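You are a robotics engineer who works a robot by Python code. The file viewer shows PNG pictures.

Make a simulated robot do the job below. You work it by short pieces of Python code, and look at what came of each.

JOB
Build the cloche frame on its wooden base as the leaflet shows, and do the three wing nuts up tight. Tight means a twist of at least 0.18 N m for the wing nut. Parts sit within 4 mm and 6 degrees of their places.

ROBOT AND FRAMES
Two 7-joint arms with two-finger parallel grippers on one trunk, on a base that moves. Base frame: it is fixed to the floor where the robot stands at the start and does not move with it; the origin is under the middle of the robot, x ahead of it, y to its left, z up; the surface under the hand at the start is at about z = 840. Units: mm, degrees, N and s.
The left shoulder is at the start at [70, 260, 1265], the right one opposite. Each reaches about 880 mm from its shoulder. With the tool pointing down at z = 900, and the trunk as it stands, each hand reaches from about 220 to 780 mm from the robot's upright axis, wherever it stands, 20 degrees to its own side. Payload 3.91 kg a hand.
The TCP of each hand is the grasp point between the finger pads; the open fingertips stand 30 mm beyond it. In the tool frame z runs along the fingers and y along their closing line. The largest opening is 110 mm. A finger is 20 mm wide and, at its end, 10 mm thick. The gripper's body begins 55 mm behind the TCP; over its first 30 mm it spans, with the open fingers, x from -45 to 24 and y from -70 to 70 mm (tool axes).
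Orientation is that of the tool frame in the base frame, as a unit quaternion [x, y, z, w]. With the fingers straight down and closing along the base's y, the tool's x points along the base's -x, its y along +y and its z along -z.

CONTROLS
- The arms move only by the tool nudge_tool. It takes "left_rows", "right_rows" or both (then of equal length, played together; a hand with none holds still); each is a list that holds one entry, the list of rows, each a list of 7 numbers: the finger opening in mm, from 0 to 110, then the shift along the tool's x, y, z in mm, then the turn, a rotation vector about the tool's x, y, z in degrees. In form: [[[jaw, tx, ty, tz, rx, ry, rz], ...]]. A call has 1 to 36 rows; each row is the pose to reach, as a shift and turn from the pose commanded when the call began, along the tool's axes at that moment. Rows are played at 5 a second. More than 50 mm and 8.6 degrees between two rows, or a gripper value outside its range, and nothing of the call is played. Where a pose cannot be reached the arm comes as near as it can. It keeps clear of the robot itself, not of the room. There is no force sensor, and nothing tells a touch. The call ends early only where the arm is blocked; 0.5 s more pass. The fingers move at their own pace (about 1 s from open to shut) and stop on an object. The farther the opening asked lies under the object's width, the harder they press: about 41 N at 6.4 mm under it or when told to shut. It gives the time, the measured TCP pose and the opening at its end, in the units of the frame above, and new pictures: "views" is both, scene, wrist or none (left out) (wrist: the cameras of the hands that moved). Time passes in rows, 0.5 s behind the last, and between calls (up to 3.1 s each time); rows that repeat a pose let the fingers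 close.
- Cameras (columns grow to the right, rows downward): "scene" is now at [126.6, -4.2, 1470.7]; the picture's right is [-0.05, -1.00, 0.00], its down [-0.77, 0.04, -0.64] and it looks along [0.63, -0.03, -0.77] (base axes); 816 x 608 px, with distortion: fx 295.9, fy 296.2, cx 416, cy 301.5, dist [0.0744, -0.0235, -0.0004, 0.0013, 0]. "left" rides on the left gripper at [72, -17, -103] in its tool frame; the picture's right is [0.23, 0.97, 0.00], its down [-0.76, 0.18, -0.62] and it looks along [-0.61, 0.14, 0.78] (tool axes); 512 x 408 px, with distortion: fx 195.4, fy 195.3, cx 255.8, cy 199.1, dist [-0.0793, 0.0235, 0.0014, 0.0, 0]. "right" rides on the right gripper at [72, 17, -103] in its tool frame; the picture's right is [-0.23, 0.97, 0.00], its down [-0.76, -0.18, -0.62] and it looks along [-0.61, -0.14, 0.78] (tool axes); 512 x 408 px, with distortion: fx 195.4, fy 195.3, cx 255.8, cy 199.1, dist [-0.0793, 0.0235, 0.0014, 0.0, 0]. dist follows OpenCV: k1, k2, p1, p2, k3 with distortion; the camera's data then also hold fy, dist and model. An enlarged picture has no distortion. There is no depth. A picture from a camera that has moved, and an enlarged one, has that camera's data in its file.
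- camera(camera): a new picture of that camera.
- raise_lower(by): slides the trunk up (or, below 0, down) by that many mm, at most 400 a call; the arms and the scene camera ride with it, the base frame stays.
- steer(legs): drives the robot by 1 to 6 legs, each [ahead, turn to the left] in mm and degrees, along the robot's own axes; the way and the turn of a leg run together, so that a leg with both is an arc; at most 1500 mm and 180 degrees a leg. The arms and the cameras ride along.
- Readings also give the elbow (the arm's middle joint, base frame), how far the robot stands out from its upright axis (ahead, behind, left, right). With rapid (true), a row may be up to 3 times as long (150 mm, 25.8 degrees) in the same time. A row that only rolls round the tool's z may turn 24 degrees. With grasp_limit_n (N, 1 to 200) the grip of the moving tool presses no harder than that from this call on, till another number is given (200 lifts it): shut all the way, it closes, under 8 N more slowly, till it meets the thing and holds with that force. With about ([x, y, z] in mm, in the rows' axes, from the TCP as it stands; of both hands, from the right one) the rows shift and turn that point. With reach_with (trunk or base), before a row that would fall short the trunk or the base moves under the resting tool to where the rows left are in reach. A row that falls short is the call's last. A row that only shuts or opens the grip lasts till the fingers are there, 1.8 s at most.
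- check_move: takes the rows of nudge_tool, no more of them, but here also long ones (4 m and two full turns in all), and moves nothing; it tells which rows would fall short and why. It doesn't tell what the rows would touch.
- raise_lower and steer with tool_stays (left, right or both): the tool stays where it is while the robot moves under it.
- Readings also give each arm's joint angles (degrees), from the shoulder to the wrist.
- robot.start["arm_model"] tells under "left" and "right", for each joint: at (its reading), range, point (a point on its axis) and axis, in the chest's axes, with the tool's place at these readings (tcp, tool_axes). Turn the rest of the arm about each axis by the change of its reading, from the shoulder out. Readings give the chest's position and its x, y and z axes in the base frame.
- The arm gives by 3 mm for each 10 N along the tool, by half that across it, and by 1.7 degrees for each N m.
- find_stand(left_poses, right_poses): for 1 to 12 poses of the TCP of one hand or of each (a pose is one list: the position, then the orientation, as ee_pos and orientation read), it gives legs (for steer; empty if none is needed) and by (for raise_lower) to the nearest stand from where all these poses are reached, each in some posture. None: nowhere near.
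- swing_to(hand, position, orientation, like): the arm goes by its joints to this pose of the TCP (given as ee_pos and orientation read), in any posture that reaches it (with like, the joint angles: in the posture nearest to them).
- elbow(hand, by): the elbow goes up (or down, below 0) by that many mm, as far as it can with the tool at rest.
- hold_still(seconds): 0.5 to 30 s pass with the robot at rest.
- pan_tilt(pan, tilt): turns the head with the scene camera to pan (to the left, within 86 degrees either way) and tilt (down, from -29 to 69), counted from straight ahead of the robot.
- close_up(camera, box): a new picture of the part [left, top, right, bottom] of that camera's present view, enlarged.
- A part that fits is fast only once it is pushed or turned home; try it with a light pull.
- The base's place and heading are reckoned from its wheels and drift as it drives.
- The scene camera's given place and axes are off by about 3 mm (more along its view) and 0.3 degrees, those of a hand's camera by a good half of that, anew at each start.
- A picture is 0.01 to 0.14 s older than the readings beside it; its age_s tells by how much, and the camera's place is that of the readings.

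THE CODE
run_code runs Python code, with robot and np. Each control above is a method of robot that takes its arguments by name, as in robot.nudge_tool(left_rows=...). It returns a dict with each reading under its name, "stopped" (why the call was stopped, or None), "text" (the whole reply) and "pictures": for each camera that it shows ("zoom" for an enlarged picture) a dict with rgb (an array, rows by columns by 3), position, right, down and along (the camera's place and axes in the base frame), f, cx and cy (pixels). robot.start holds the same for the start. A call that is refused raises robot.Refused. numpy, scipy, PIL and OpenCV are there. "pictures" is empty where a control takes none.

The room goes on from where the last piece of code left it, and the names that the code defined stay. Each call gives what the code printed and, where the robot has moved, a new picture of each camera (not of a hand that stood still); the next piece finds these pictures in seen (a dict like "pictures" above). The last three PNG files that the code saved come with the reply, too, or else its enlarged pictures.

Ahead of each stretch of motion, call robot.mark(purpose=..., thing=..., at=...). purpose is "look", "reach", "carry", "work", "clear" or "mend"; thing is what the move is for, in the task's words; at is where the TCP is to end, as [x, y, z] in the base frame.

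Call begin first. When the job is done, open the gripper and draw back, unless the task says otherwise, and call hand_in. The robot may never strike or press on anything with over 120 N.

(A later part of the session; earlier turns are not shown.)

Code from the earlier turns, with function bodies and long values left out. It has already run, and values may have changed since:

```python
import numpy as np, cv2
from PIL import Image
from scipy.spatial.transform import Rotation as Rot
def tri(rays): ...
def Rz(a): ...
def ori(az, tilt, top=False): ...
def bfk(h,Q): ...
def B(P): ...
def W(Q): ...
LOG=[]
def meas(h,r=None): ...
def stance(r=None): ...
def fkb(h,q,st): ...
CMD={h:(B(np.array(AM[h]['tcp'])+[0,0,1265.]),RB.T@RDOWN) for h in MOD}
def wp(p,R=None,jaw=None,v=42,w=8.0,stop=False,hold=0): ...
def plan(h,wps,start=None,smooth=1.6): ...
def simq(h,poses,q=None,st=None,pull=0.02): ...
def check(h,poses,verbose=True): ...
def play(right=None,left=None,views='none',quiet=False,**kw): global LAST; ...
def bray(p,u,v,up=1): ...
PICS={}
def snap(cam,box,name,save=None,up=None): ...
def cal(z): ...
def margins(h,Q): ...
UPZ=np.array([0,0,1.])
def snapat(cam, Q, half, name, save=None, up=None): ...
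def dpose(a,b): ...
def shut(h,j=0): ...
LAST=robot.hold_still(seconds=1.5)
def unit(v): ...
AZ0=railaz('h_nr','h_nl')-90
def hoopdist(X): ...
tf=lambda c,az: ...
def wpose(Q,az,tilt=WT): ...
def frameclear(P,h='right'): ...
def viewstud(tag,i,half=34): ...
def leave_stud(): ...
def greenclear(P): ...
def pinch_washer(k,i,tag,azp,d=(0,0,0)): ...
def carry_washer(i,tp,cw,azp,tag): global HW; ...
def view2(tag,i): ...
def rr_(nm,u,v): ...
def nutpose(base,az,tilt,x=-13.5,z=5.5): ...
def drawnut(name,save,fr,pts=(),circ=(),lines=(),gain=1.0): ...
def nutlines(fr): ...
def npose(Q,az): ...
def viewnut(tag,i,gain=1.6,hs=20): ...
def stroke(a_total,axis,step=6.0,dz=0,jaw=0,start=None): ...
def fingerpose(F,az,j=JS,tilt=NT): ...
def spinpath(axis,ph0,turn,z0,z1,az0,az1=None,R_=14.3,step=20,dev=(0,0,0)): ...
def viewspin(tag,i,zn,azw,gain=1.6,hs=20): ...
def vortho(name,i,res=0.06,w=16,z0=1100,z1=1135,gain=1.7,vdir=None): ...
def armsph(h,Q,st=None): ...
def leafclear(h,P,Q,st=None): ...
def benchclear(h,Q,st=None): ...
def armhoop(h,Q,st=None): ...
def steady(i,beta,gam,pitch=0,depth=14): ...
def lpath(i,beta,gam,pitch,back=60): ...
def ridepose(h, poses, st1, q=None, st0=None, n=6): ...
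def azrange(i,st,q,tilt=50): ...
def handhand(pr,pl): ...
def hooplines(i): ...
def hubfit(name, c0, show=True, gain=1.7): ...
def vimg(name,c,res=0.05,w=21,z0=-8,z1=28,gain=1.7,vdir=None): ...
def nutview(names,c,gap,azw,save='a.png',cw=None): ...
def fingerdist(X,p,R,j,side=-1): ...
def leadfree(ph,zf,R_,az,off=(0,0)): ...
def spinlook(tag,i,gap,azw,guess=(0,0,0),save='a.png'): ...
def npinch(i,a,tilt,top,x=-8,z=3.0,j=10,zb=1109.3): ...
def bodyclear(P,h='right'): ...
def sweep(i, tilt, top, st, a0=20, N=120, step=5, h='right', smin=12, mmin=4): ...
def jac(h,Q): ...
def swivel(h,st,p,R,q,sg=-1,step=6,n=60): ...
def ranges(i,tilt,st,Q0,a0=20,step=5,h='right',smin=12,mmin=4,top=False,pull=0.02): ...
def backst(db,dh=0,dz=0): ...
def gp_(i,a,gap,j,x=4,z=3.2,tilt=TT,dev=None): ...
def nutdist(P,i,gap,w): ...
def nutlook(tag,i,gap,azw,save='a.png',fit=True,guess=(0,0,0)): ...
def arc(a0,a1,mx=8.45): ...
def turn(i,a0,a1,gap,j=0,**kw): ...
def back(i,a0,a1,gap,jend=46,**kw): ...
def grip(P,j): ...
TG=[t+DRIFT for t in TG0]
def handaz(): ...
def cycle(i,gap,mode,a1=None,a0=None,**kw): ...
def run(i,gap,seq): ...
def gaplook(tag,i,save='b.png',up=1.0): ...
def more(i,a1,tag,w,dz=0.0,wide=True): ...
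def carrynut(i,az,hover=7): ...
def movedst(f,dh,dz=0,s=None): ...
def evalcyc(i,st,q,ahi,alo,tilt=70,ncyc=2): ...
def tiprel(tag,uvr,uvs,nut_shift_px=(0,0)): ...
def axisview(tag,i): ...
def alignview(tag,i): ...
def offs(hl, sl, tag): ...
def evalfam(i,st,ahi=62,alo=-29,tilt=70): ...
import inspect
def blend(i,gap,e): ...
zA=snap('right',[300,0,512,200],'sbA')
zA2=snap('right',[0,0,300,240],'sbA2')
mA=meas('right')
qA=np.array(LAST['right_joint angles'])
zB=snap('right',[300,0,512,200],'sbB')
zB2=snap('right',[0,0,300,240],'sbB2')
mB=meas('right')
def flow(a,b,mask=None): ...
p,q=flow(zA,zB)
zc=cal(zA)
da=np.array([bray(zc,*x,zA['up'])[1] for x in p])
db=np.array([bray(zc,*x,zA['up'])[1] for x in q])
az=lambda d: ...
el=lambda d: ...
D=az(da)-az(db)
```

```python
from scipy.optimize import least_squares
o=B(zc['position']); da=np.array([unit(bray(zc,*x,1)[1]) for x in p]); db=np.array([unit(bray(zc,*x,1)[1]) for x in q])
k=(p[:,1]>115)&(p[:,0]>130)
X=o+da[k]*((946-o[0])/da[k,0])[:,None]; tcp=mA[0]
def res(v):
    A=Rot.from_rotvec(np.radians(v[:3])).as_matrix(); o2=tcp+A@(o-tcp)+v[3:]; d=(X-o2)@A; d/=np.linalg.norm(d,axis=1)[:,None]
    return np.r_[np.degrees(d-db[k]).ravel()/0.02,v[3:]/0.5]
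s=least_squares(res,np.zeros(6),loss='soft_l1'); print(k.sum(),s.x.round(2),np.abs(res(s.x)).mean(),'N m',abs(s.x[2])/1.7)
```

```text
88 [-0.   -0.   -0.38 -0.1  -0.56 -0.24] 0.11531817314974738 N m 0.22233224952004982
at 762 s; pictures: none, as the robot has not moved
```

```python
fa=fkb('right',qA,stance())[:2]; fb=fkb('right',LAST['right_joint angles'],stance())[:2]; print('fk',dpose(fb,fa).round(2))
print(qA,LAST['right_joint angles'])
p2,q2=flow(zA2,zB2); zc2=cal(zA2)
im=zA2['rgb'].copy()
for a_,b_ in zip(p2,q2): cv2.line(im,tuple(int(x) for x in a_),tuple(int(x) for x in a_+(b_-a_)*8),(255,255,0),1); cv2.circle(im,tuple(int(x) for x in a_),2,(0,255,255),-1)
im1=zA['rgb'].copy()
for a_,b_ in zip(p,q): cv2.line(im1,tuple(int(x) for x in a_),tuple(int(x) for x in a_+(b_-a_)*8),(255,255,0),1); cv2.circle(im1,tuple(int(x) for x in a_),2,(0,255,255),-1)
Image.fromarray(np.hstack([im,im1])).resize((2048,820)).save('a.png')
for ty in(-1,-0.56,-0.35,0,0.3):
    def r2(v): return res(np.r_[v[:3],v[3],ty,v[4]])[:-3]
    s2=least_squares(lambda v:np.r_[r2(v),v[3:]/1.0],np.zeros(5),loss='soft_l1'); print(ty,s2.x.round(2),'cost %.2f'%s2.cost)
```

```text
fk [-0.01 -0.81  0.24  0.2   0.01 -0.56]
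[106.6  27.3 -88.5  75.2 -49.2 -37.5 123.3] [106.6, 27.2, -88.4, 75.2, -49.6, -38.0, 123.9]
-1 [-0.   -0.   -0.41 -0.73 -0.36] cost 6.63
-0.56 [-0.   -0.01 -0.38 -0.12 -0.25] cost 2.93
-0.35 [-0.01 -0.01 -0.37  0.17 -0.2 ] cost 4.45
0 [-0.01 -0.01 -0.34  0.64 -0.11] cost 11.31
0.3 [-0.01 -0.01 -0.32  1.04 -0.04] cost 20.56
at 762 s; pictures: none, as the robot has not moved
```

```python
g0=gp_(0,20,0.6,0,x=11); S1=[gp_(0,aa,0.6,0,x=11) for aa in(17,12.5,8,6)]
P=shut('right',0)+S1; check('right',P)
robot.mark(purpose='work',thing='wing nut',at=[float(x) for x in W(P[-1][0])])
play(right=P,grasp_limit_n=24)
c,tp=nutlook('168',0,0.0,66,fit=False,guess=(0,-0.3,0.8))
```

```text
right 5 rows | every row is in reach | sim err 0.0 shelf min 83 at 0 q [106.  19. -85.  67. -63. -50. 135.]
right t 764.3 at [ 744.3   749.34 1133.1 ] meas-cmd [-0.11  0.78  1.14] [ 0.26 -0.07  0.84] open 32.9 
   q [107.1  19.  -87.8  67.8 -62.1 -47.7 136.9] shelf 87 trunk 1085.5 stopped None
hand az 7.0 apex x 9.6 y 1.0 z 3.4 dev [-0.48  0.9   1.18  0.27 -0.08  0.86]
at 764 s; pictures: scene, right, a.png
```

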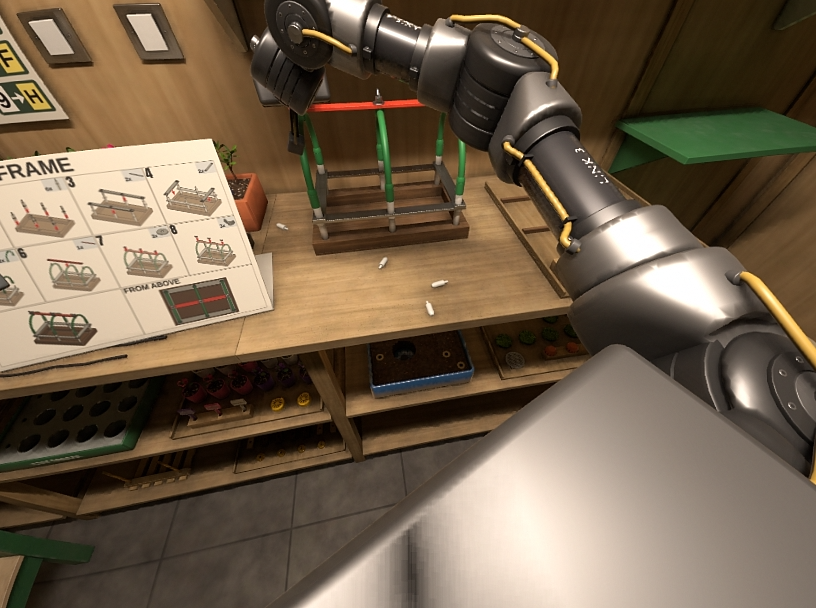

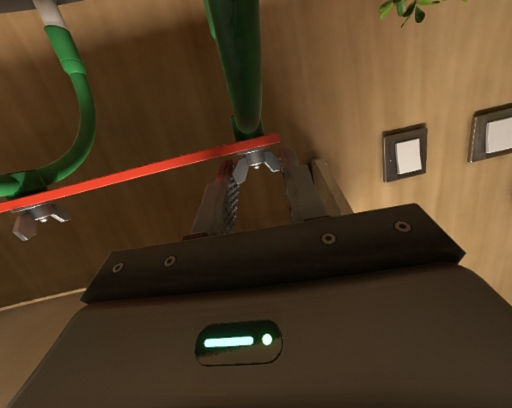

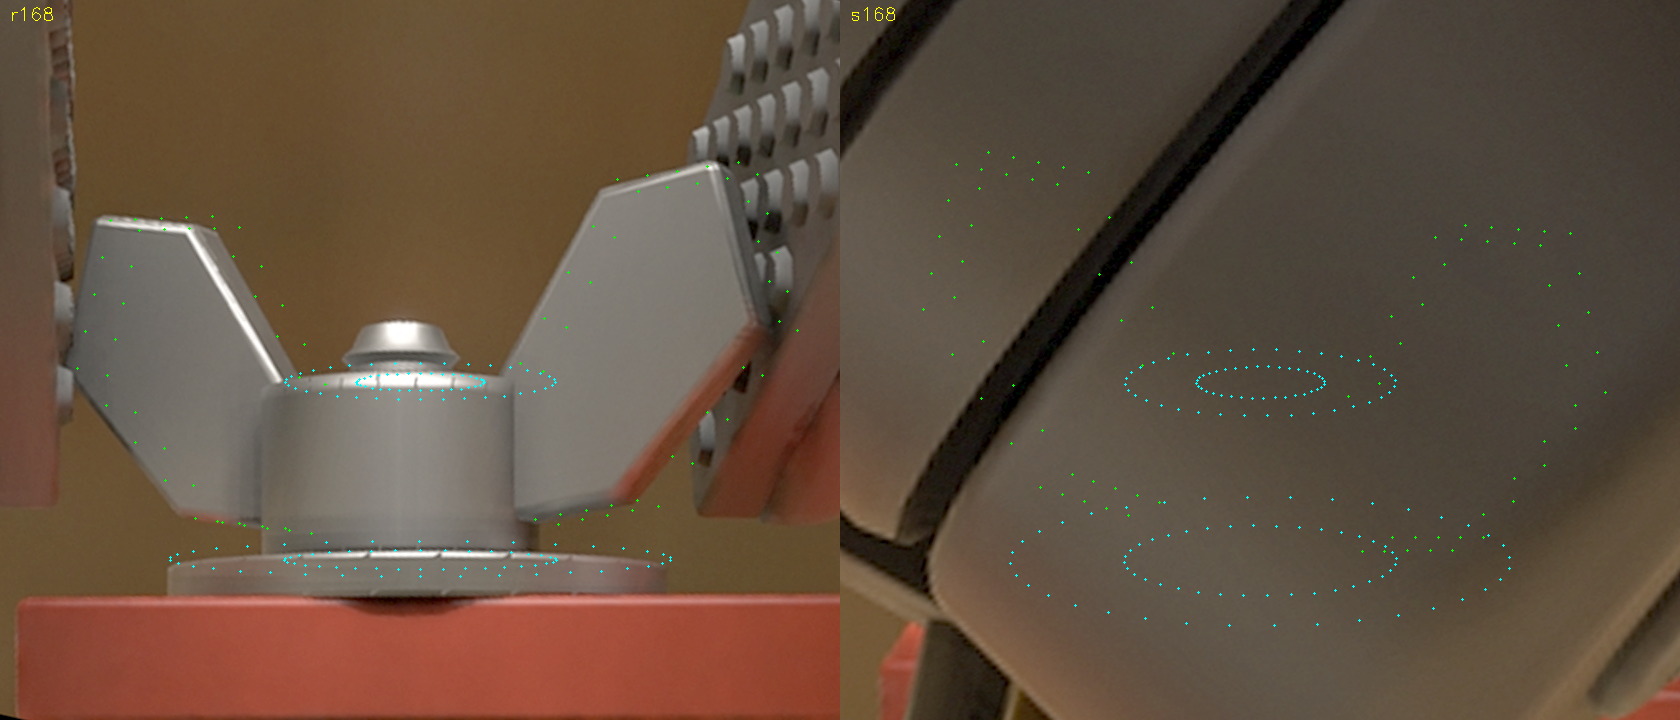

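```python
zA=snap('right',[300,0,512,200],'sbC'); mA=meas('right'); qA=np.array(LAST['right_joint angles'])
robot.mark(purpose='clear',thing='wing nut',at=[float(x) for x in W(CMD['right'][0])])
play(right=shut('right',48),grasp_limit_n=200)
zB=snap('right',[300,0,512,200],'sbD'); mB=meas('right')
print('reading change',dpose(mB,mA).round(2))
p,q=flow(zA,zB); zc=cal(zA)
o=B(zc['position']); da=np.array([unit(bray(zc,*x,1)[1]) for x in p]); db=np.array([unit(bray(zc,*x,1)[1]) for x in q])
k=(p[:,1]>115)&(p[:,0]>150)
X=o+da[k]*((946-o[0])/da[k,0])[:,None]; tcp=mA[0]
s=least_squares(res,np.zeros(6),loss='soft_l1'); print(k.sum(),s.x.round(2),np.abs(res(s.x)).mean(),'N m',abs(s.x[2])/1.7)
c,tp=nutlook('169',0,0.0,66,fit=False,guess=(0,-0.3,0.8))
print([k for k in PICS if k[0] in 'rg'][-70:])
```

```text
right t 765.1 at [ 744.22  748.99 1132.7 ] meas-cmd [-0.18  0.43  0.74] [ 0.27 -0.04  0.  ] open 48.1 
   q [107.1  18.5 -87.7  67.1 -63.1 -48.4 137.7] shelf 87 trunk 1085.5 stopped None
reading change [-0.08 -0.35 -0.4   0.01  0.03 -0.84]
14 [-0.06  0.1  -1.07  0.28 -0.29 -0.08] 0.6622749979111002 N m 0.6269608046295991
hand az 6.0 apex x 10.0 y -0.0 z 3.1 dev [-0.05  0.22  0.9   0.25 -0.08 -0.08]
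['r109', 'r110', 'r111', 'r112', 'rh136', 'rh138', 'r113', 'r114', 'g114', 'r115', 'g115', 'r116', 'g116', 'r117', 'r118', 'r119', 'r120', 'r121', 'r122', 'r123', 'r124', 'r125', 'r126', 'r127', 'r128', 'r129', 'r130', 'r131', 'r132', 'r133', 'r134', 'r135', 'r136', 'r137', 'r138', 'r139', 'r140', 'r141', 'r142', 'r143', 'r144', 'r145', 'r146', 'r147', 'r148', 'r148n', 'r149', 'r150', 'r151', 'r152', 'r153', 'r154', 'r155', 'r156', 'r157', 'r158', 'g158', 'r159', 'g159', 'r160', 'g160', 'r161', 'r162', 'r163', 'r164', 'r165', 'r166', 'r167', 'r168', 'r169']
at 765 s; pictures: scene, right, a.png
```

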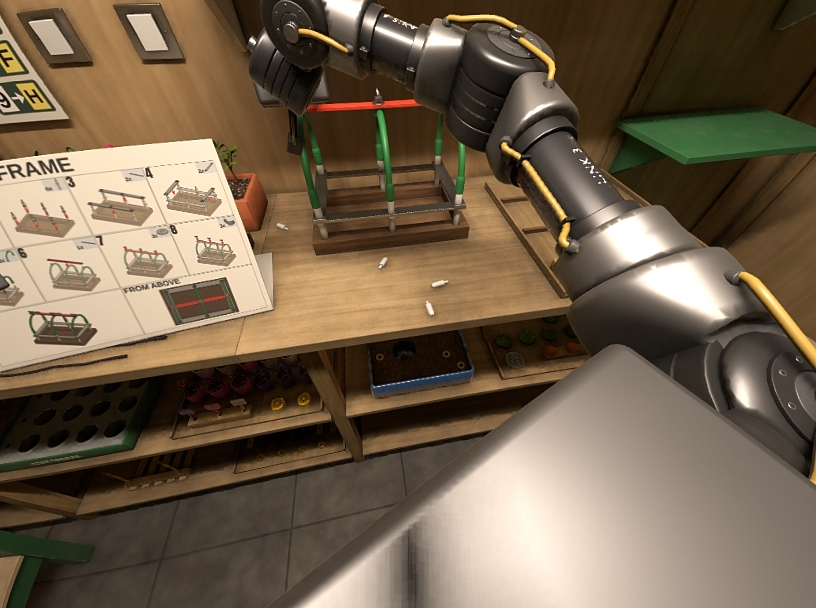

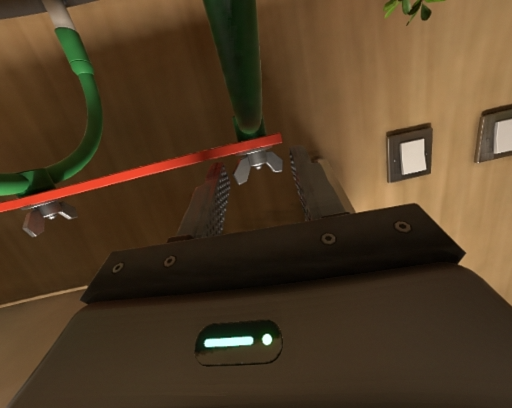

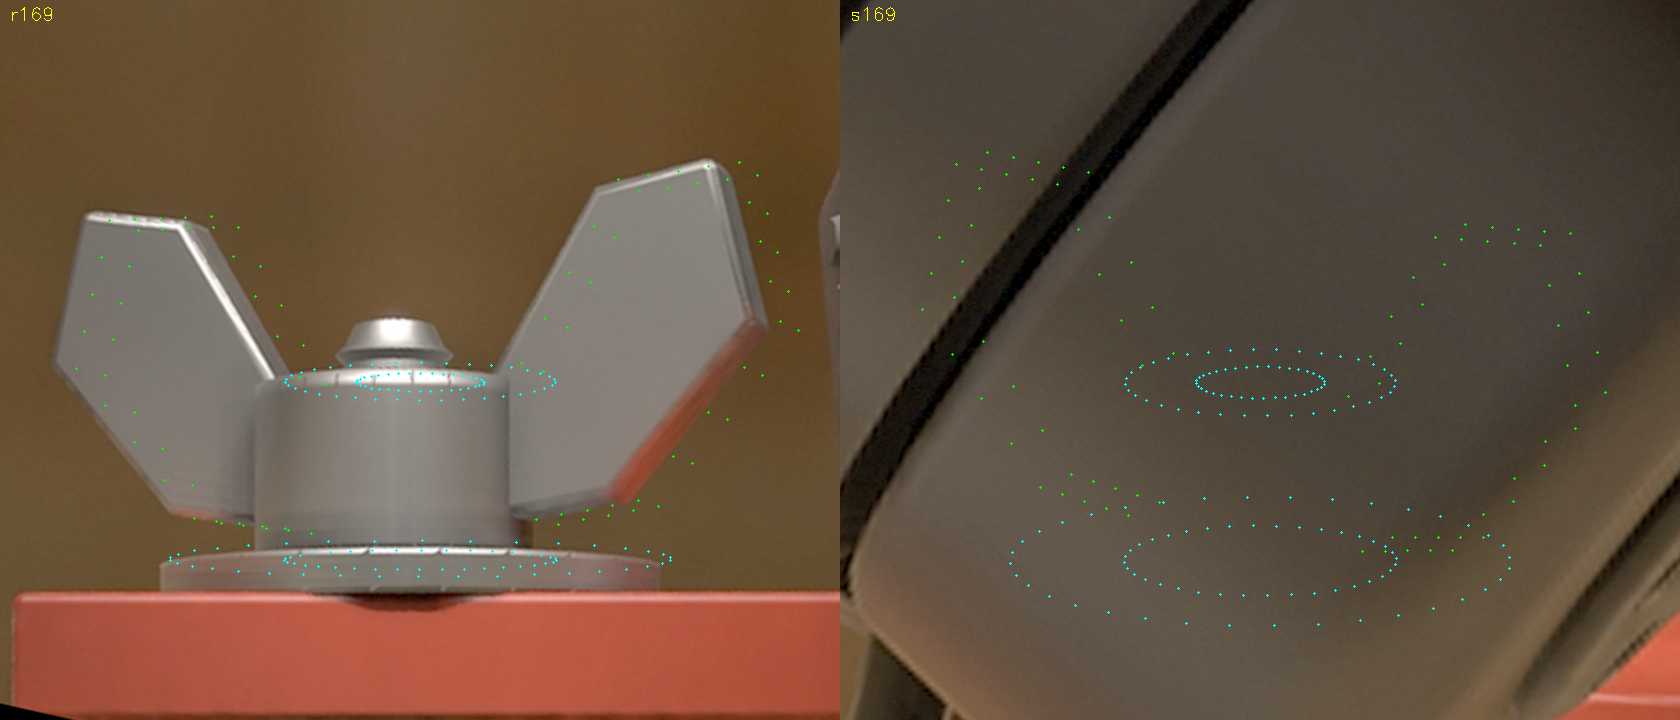

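```python
for cm,r in LOG:
    t=r.get('t',0)
    if 380<t<770 and 'right_ee_pos' in r:
        d=dpose(meas('right',r),cm['right'])
        if abs(d[5])>0.38: print('t',t,'open',r['right_opening'],'u %.0f'%cm['right'][0][1],d.round(2))
for k in PICS:
    if k[0]=='r' and k[1:].isdigit() and 114<=int(k[1:])<=147: z=PICS[k]; print(k,z['t'],'u %.0f'%z['cmd'][0][1],'yaw dev %.2f'%dpose(z['meas'],z['cmd'])[5],end=' | ')
p,R=CMD['right']
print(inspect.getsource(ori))
```

```text
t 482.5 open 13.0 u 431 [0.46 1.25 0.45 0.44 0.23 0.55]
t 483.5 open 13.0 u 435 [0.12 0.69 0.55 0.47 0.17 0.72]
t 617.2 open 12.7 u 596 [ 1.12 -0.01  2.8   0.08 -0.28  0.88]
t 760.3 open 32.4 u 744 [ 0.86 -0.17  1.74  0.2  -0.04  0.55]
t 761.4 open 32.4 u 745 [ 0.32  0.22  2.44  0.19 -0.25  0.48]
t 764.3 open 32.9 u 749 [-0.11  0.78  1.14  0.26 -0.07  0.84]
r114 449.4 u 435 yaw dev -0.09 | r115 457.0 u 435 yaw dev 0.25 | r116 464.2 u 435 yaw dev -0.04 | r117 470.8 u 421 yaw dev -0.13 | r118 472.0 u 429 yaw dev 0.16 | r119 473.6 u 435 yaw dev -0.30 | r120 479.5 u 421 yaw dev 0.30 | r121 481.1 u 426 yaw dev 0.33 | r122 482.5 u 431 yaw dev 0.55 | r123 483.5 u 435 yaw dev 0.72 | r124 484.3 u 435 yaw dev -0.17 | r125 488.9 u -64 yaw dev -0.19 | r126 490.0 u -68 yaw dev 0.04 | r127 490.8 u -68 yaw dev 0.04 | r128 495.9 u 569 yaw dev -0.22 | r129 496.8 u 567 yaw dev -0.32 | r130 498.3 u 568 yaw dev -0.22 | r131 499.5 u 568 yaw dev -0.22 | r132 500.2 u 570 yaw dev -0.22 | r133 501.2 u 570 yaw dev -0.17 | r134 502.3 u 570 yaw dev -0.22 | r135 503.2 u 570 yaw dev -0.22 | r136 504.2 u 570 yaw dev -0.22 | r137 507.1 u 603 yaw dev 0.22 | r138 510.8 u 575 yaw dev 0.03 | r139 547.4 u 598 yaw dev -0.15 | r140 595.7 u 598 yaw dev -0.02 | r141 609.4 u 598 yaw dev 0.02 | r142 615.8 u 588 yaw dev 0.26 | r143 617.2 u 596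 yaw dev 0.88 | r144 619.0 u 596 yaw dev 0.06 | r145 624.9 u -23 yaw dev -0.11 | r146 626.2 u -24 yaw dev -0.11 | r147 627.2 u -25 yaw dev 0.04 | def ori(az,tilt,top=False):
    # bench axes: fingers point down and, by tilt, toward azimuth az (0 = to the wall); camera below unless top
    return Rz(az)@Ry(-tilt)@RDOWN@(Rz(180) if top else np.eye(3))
at 765 s; pictures: none, as the robot has not moved
```

```python
p,R=CMD['right']
PO=plan('right',[wp(p-R[:,2]*34+UPZ*6,R,55,v=22),wp([610,690,1165],ori(14,72),70,v=45),wp([500,500,1160],ori(20,72),70,v=45,stop=True)])
check('right',PO); Q,E,S=simq('right',PO); print(np.c_[Q,S].round()); print(frameclear(PO),nutdist(PO,0,0,68).round(),leafclear('right',PO,Q).round(),margins('right',Q))
```

```text
right 11 rows | right hand would fall short: row 6, 7, 8, 9, 10, 11 (row 6: joint 5, 7 at its end (1 is at the shoulder); short by 12.0 mm and 0.0 degrees; another posture of the arm reaches the last pose; with reach_with the robot looks for a place from which the rows are in reach) | sim err 11.2 shelf min 89 at 2 q [ 162.   59. -128.  144.  -67.  -30.  170.]
[[ 107.   19.  -86.   68.  -65.  -49.  139.   89.]
 [ 108.   19.  -84.   72.  -71.  -51.  143.   89.]
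 [ 108.   22.  -81.   80.  -79.  -52.  150.   89.]
 [ 115.   26.  -89.   93.  -83.  -46.  162.  102.]
 [ 122.   29.  -96.  106.  -83.  -42.  171.  123.]
 [ 125.   35.  -97.  116.  -84.  -40.  172.  140.]
 [ 129.   41.  -98.  125.  -84.  -38.  172.  156.]
 [ 135.   47. -102.  132.  -82.  -35.  172.  174.]
 [ 153.   50. -123.  139.  -68.  -33.  172.  194.]
 [ 159.   57. -126.  143.  -67.  -31.  171.  212.]
 [ 162.   59. -128.  144.  -67.  -30.  170.  217.]]
[8, 17, 34, 59, 86, 93, 102, 123, 150, 150, 152] [  9.  13.  40.  78. 113. 145. 177. 213. 251. 285. 298.] [ 82.  80.  91. 121. 142. 174. 214. 255. 297. 332. 346.] [ 7.55 41.81 19.31  0.    0.   63.47  0.  ]
at 765 s; pictures: scene
```

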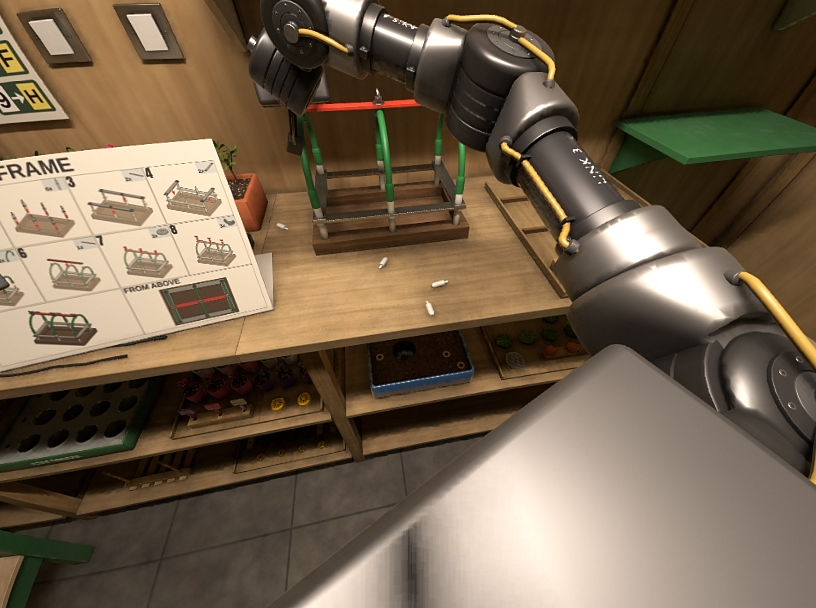

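```python
for a1,a2,e in((34,52,[540,480,1160]),(30,45,[560,450,1160])):
    PO=plan('right',[wp(p-R[:,2]*32+UPZ*6,ori(12,70),55,v=20),wp([630,680,1160],ori(a1,72),70,v=42),wp(e,ori(a2,72),70,v=42,stop=True)])
    check('right',PO); Q,E,S=simq('right',PO); print(np.c_[Q,S].round()); print(frameclear(PO),nutdist(PO,0,0,68).round(),leafclear('right',PO,Q).round(),margins('right',Q))
```

```text
right 12 rows | every row is in reach | sim err 0.0 shelf min 85 at 2 q [105.  84. -69. 121. -49.   5. 109.]
[[107.  19. -87.  69. -64. -48. 138.  89.]
 [108.  22. -85.  74. -65. -48. 138.  87.]
 [108.  26. -83.  83. -66. -46. 138.  85.]
 [108.  34. -81.  94. -65. -43. 136.  87.]
 [108.  41. -79. 103. -62. -38. 132.  92.]
 [107.  48. -77. 110. -59. -32. 128. 100.]
 [107.  56. -75. 115. -57. -27. 125. 107.]
 [106.  63. -73. 118. -55. -20. 122. 115.]
 [106.  70. -71. 121. -53. -13. 118. 124.]
 [106.  76. -70. 122. -51.  -5. 114. 132.]
 [105.  82. -69. 122. -50.   2. 111. 140.]
 [105.  84. -69. 121. -49.   5. 109. 143.]]
[8, 16, 24, 41, 62, 78, 71, 79, 98, 120, 116, 115] [  8.  10.  26.  55.  86. 118. 151. 186. 222. 258. 288. 300.] [ 83.  83.  97. 125. 139. 165. 201. 239. 278. 317. 350. 363.] [62.03 42.47 60.21 22.36 17.71 66.67 34.  ]
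right 12 rows | every row is in reach | sim err 0.0 shelf min 85 at 2 q [106.  85. -69. 120. -52.   1. 109.]
[[107.  20. -87.  69. -64. -48. 138.  89.]
 [108.  22. -85.  74. -66. -48. 138.  87.]
 [108.  27. -83.  84. -67. -46. 139.  85.]
 [108.  34. -81.  95. -67. -43. 138.  89.]
 [108.  42. -78. 105. -65. -39. 136.  97.]
 [108.  49. -76. 112. -63. -35. 133. 104.]
 [107.  56. -74. 116. -61. -30. 129. 110.]
 [107.  64. -73. 119. -59. -24. 125. 115.]
 [106.  71. -71. 121. -56. -17. 120. 121.]
 [106.  78. -70. 121. -54.  -9. 115. 127.]
 [106.  83. -69. 120. -52.  -2. 111. 132.]
 [106.  85. -69. 120. -52.   1. 109. 134.]]
[8, 16, 26, 46, 69, 71, 68, 83, 107, 98, 94, 95] [  8.  10.  29.  63.  98. 130. 158. 190. 224. 261. 293. 305.] [ 82.  83.  99. 127. 147. 179. 218. 257. 297. 337. 371. 385.] [61.87 42.51 60.23 23.14 16.92 66.68 33.29]
at 765 s; pictures: scene
```

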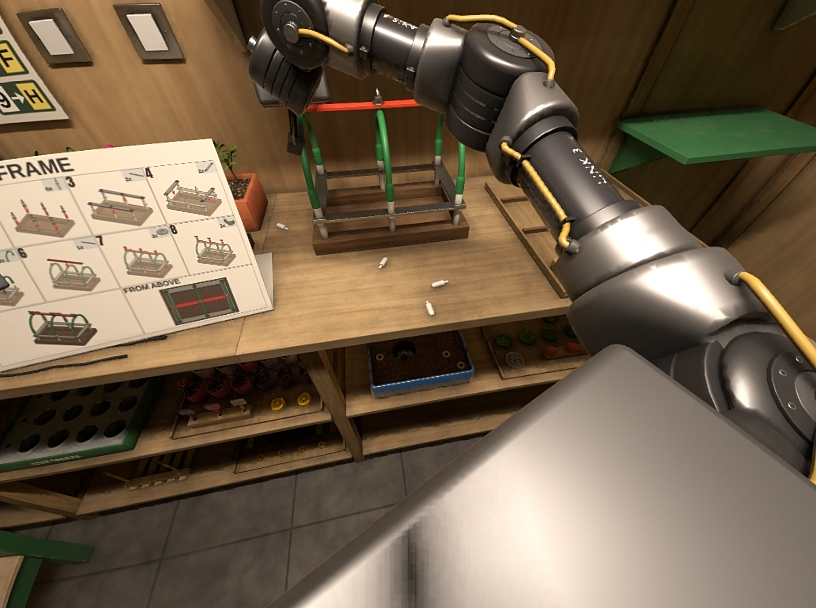

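```python
PO=plan('right',[wp(p-R[:,2]*32+UPZ*6,ori(12,70),55,v=20),wp([625,680,1160],ori(33,72),70,v=44),wp([530,370,1160],ori(45,72),70,v=46,stop=True)])
check('right',PO); Q,E,S=simq('right',PO); st=stance()
pp,RR,pts,axs=bfk('right',Q); EL=pts[:,3]@Rz(st[2]).T+[st[0],st[1],st[3]]; WR=pts[:,5]@Rz(st[2]).T+[st[0],st[1],st[3]]
print(np.c_[Q,S,EL,WR].round()); print(frameclear(PO))
full=robot.camera(camera='scene')['pictures']['scene']; full['cam']='scene'; full['t']=LAST['t']
for uv in((617,123),(680,162),(765,110)):
    o_,d_=bray(cal(full),*uv); print(uv,[(o_+d_*((z-o_[2])/d_[2])).round() for z in(1150,1050)])
```

```text
right 13 rows | every row is in reach | sim err 0.0 shelf min 85 at 2 q [108.  96. -67. 118. -53.  12. 103.]
[[ 107.   20.  -87.   69.  -64.  -48.  138.   89.  438.  478. 1196.  561.  726. 1200.]
 [ 108.   22.  -85.   75.  -66.  -48.  138.   87.  439.  461. 1198.  547.  713. 1208.]
 [ 108.   28.  -83.   85.  -67.  -46.  138.   85.  439.  424. 1198.  525.  683. 1214.]
 [ 108.   36.  -80.   97.  -65.  -42.  136.   90.  434.  370. 1191.  500.  636. 1217.]
 [ 108.   44.  -78.  107.  -63.  -37.  133.   98.  422.  319. 1182.  478.  589. 1218.]
 [ 108.   52.  -76.  114.  -61.  -32.  130.  107.  404.  272. 1171.  465.  541. 1219.]
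 [ 108.   59.  -74.  118.  -60.  -27.  128.  114.  380.  228. 1160.  454.  492. 1219.]
 [ 108.   67.  -72.  121.  -58.  -21.  124.  122.  350.  187. 1147.  444.  444. 1219.]
 [ 107.   75.  -71.  123.  -56.  -14.  120.  130.  316.  152. 1133.  434.  396. 1219.]
 [ 107.   82.  -69.  123.  -54.   -6.  115.  139.  278.  123. 1120.  424.  348. 1219.]
 [ 108.   89.  -68.  122.  -53.    2.  110.  147.  240.  101. 1107.  414.  300. 1219.]
 [ 108.   94.  -68.  119.  -53.    9.  105.  155.  210.   87. 1097.  405.  258. 1219.]
 [ 108.   96.  -67.  118.  -53.   12.  103.  158.  199.   83. 1093.  402.  242. 1219.]]
[8, 17, 27, 50, 75, 72, 74, 97, 105, 98, 108, 128, 137]
(617, 123) [array([ 426.,  307., 1150.]), array([ 690.,   66., 1050.])]
(680, 162) [array([ 305.,  318., 1150.]), array([ 487.,   85., 1050.])]
(765, 110) [array([ 419.,   86., 1150.]), array([ 677., -304., 1050.])]
at 765 s; pictures: scene
```

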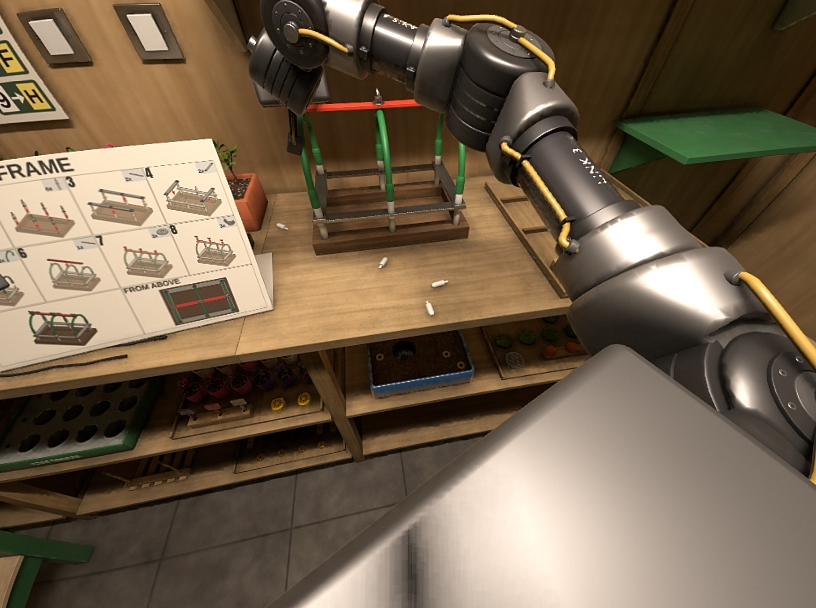

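```python
robot.mark(purpose='clear',thing='cloche frame',at=[float(x) for x in W(PO[-1][0])])
play(right=PO)
snapat('scene',np.array([755,590,990.]),125,'sfin',save='a.png')
snapat('scene',np.array([755,590,1115.]),100,'sfin2',save='b.png')
snapat('right',np.array([755,590,990.]),130,'rfin',save='c.png')
```

```text
right t 768.3 at [ 530.2   372.33 1159.9 ] meas-cmd [ 0.2   2.33 -0.1 ] [ 0.24 -0.18  0.03] open 69.9 
   q [108.5  96.  -67.7 118.3 -53.1  11.8 103.5] shelf 158 trunk 1083.4 stopped None
at 768 s; pictures: scene, right, a.png, b.png, c.png
```

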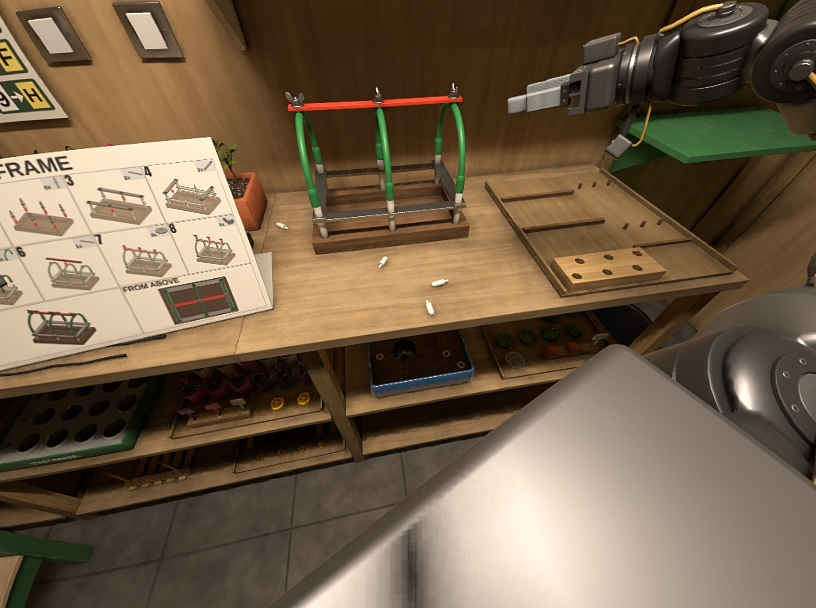

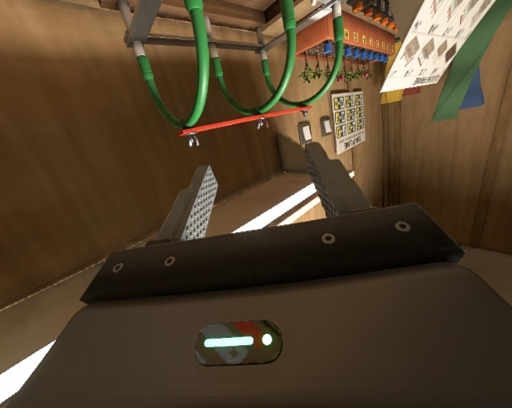

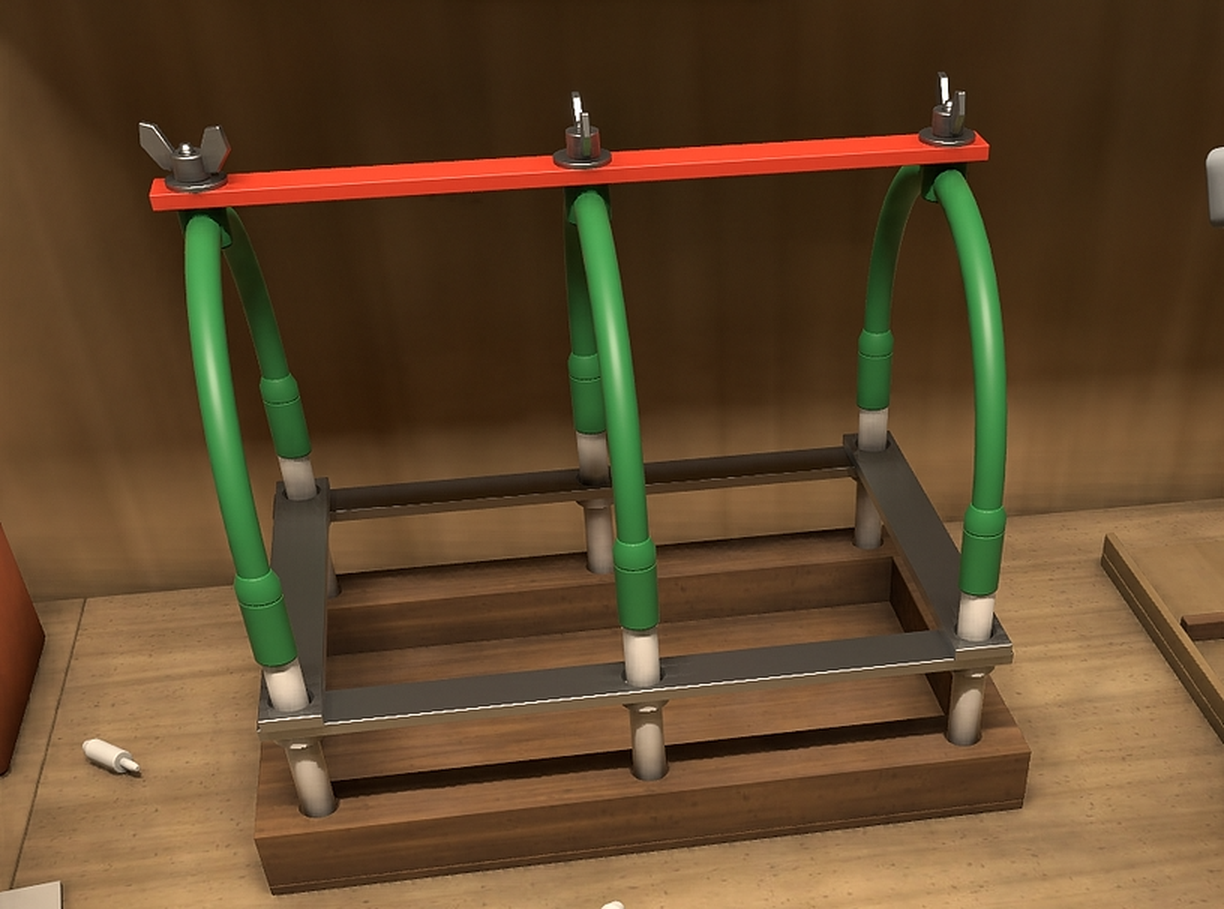

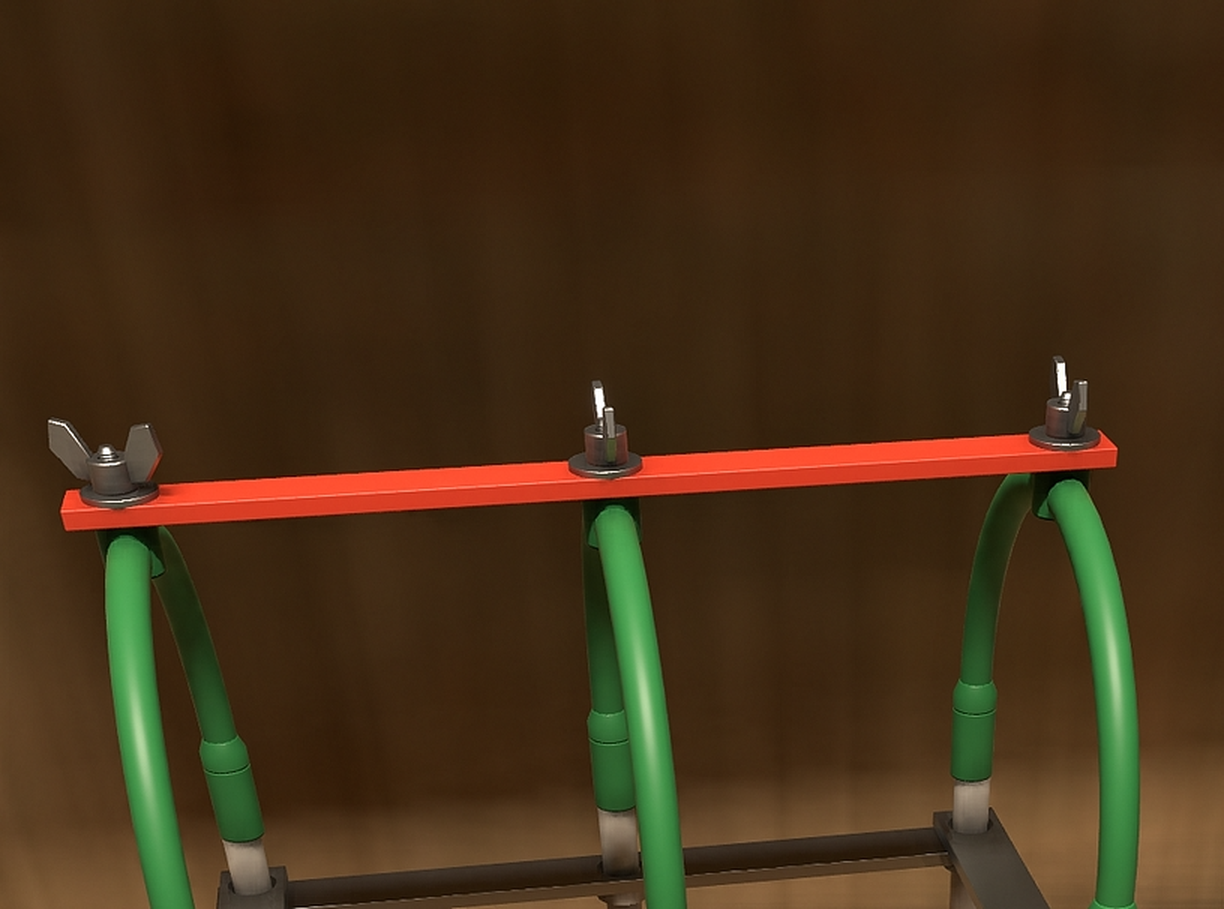

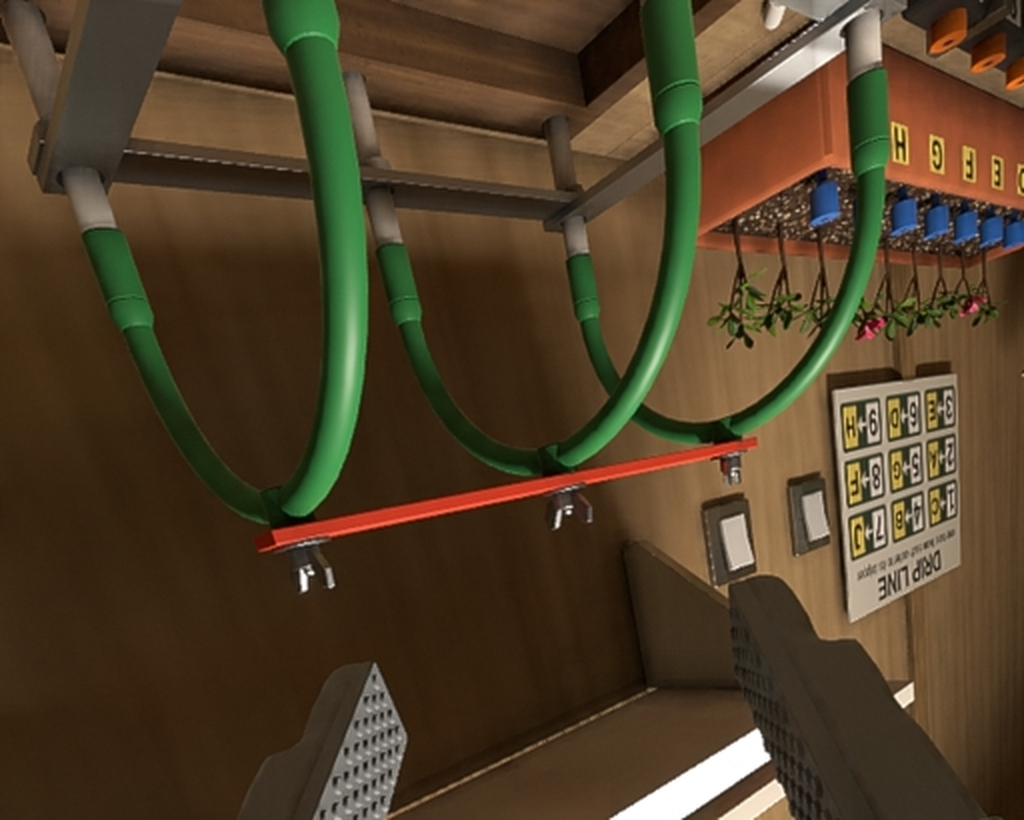

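```python
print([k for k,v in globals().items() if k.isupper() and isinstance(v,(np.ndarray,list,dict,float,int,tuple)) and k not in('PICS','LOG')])
print(TG,AZ0); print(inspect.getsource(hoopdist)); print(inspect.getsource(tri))
print(B(cal('sfin')['position']),B(cal('rfin')['position']))
snapat('scene',np.array([755,590,925.]),100,'sfin3',save='a.png')
snap('right',[95,0,365,160],'rfin2',save='b.png',up=3)
```

```text
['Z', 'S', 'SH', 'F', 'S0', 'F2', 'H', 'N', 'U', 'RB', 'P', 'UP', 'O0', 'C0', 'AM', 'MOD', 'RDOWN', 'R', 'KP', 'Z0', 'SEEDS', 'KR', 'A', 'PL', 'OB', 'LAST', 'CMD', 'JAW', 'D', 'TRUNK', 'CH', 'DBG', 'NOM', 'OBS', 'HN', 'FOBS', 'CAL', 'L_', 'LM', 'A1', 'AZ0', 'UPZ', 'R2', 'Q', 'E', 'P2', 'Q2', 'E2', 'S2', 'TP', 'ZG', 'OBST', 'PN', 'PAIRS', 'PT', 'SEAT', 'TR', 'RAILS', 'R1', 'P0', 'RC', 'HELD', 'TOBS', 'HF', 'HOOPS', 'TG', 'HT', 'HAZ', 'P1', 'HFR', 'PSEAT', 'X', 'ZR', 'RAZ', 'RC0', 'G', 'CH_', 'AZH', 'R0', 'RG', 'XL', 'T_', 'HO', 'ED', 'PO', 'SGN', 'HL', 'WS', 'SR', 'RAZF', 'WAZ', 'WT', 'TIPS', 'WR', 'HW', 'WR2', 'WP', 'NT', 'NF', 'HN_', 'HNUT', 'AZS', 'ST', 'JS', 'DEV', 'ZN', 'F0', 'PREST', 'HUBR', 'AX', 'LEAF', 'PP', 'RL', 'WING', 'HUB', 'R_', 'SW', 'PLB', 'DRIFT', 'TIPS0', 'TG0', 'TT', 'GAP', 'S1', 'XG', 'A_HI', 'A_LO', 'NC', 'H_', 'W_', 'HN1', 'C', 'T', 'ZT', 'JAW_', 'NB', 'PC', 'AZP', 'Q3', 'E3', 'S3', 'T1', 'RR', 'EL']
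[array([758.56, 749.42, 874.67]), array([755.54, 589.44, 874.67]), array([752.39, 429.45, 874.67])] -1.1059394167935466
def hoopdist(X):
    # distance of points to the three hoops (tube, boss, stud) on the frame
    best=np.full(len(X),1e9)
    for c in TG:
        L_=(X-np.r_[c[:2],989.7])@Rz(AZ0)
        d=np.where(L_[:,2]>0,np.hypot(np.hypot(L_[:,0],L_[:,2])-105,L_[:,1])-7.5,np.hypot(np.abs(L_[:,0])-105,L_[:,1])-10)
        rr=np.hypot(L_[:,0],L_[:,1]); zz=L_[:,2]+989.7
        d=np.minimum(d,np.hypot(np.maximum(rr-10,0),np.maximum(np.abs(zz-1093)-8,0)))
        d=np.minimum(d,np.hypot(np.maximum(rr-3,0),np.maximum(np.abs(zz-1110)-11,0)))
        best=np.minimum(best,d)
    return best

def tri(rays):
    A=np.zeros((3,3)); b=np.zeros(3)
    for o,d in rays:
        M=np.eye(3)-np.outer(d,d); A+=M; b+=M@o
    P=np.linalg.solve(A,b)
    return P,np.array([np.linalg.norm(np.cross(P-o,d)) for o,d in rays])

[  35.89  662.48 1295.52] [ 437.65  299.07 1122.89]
at 768 s; pictures: a.png, b.png
```

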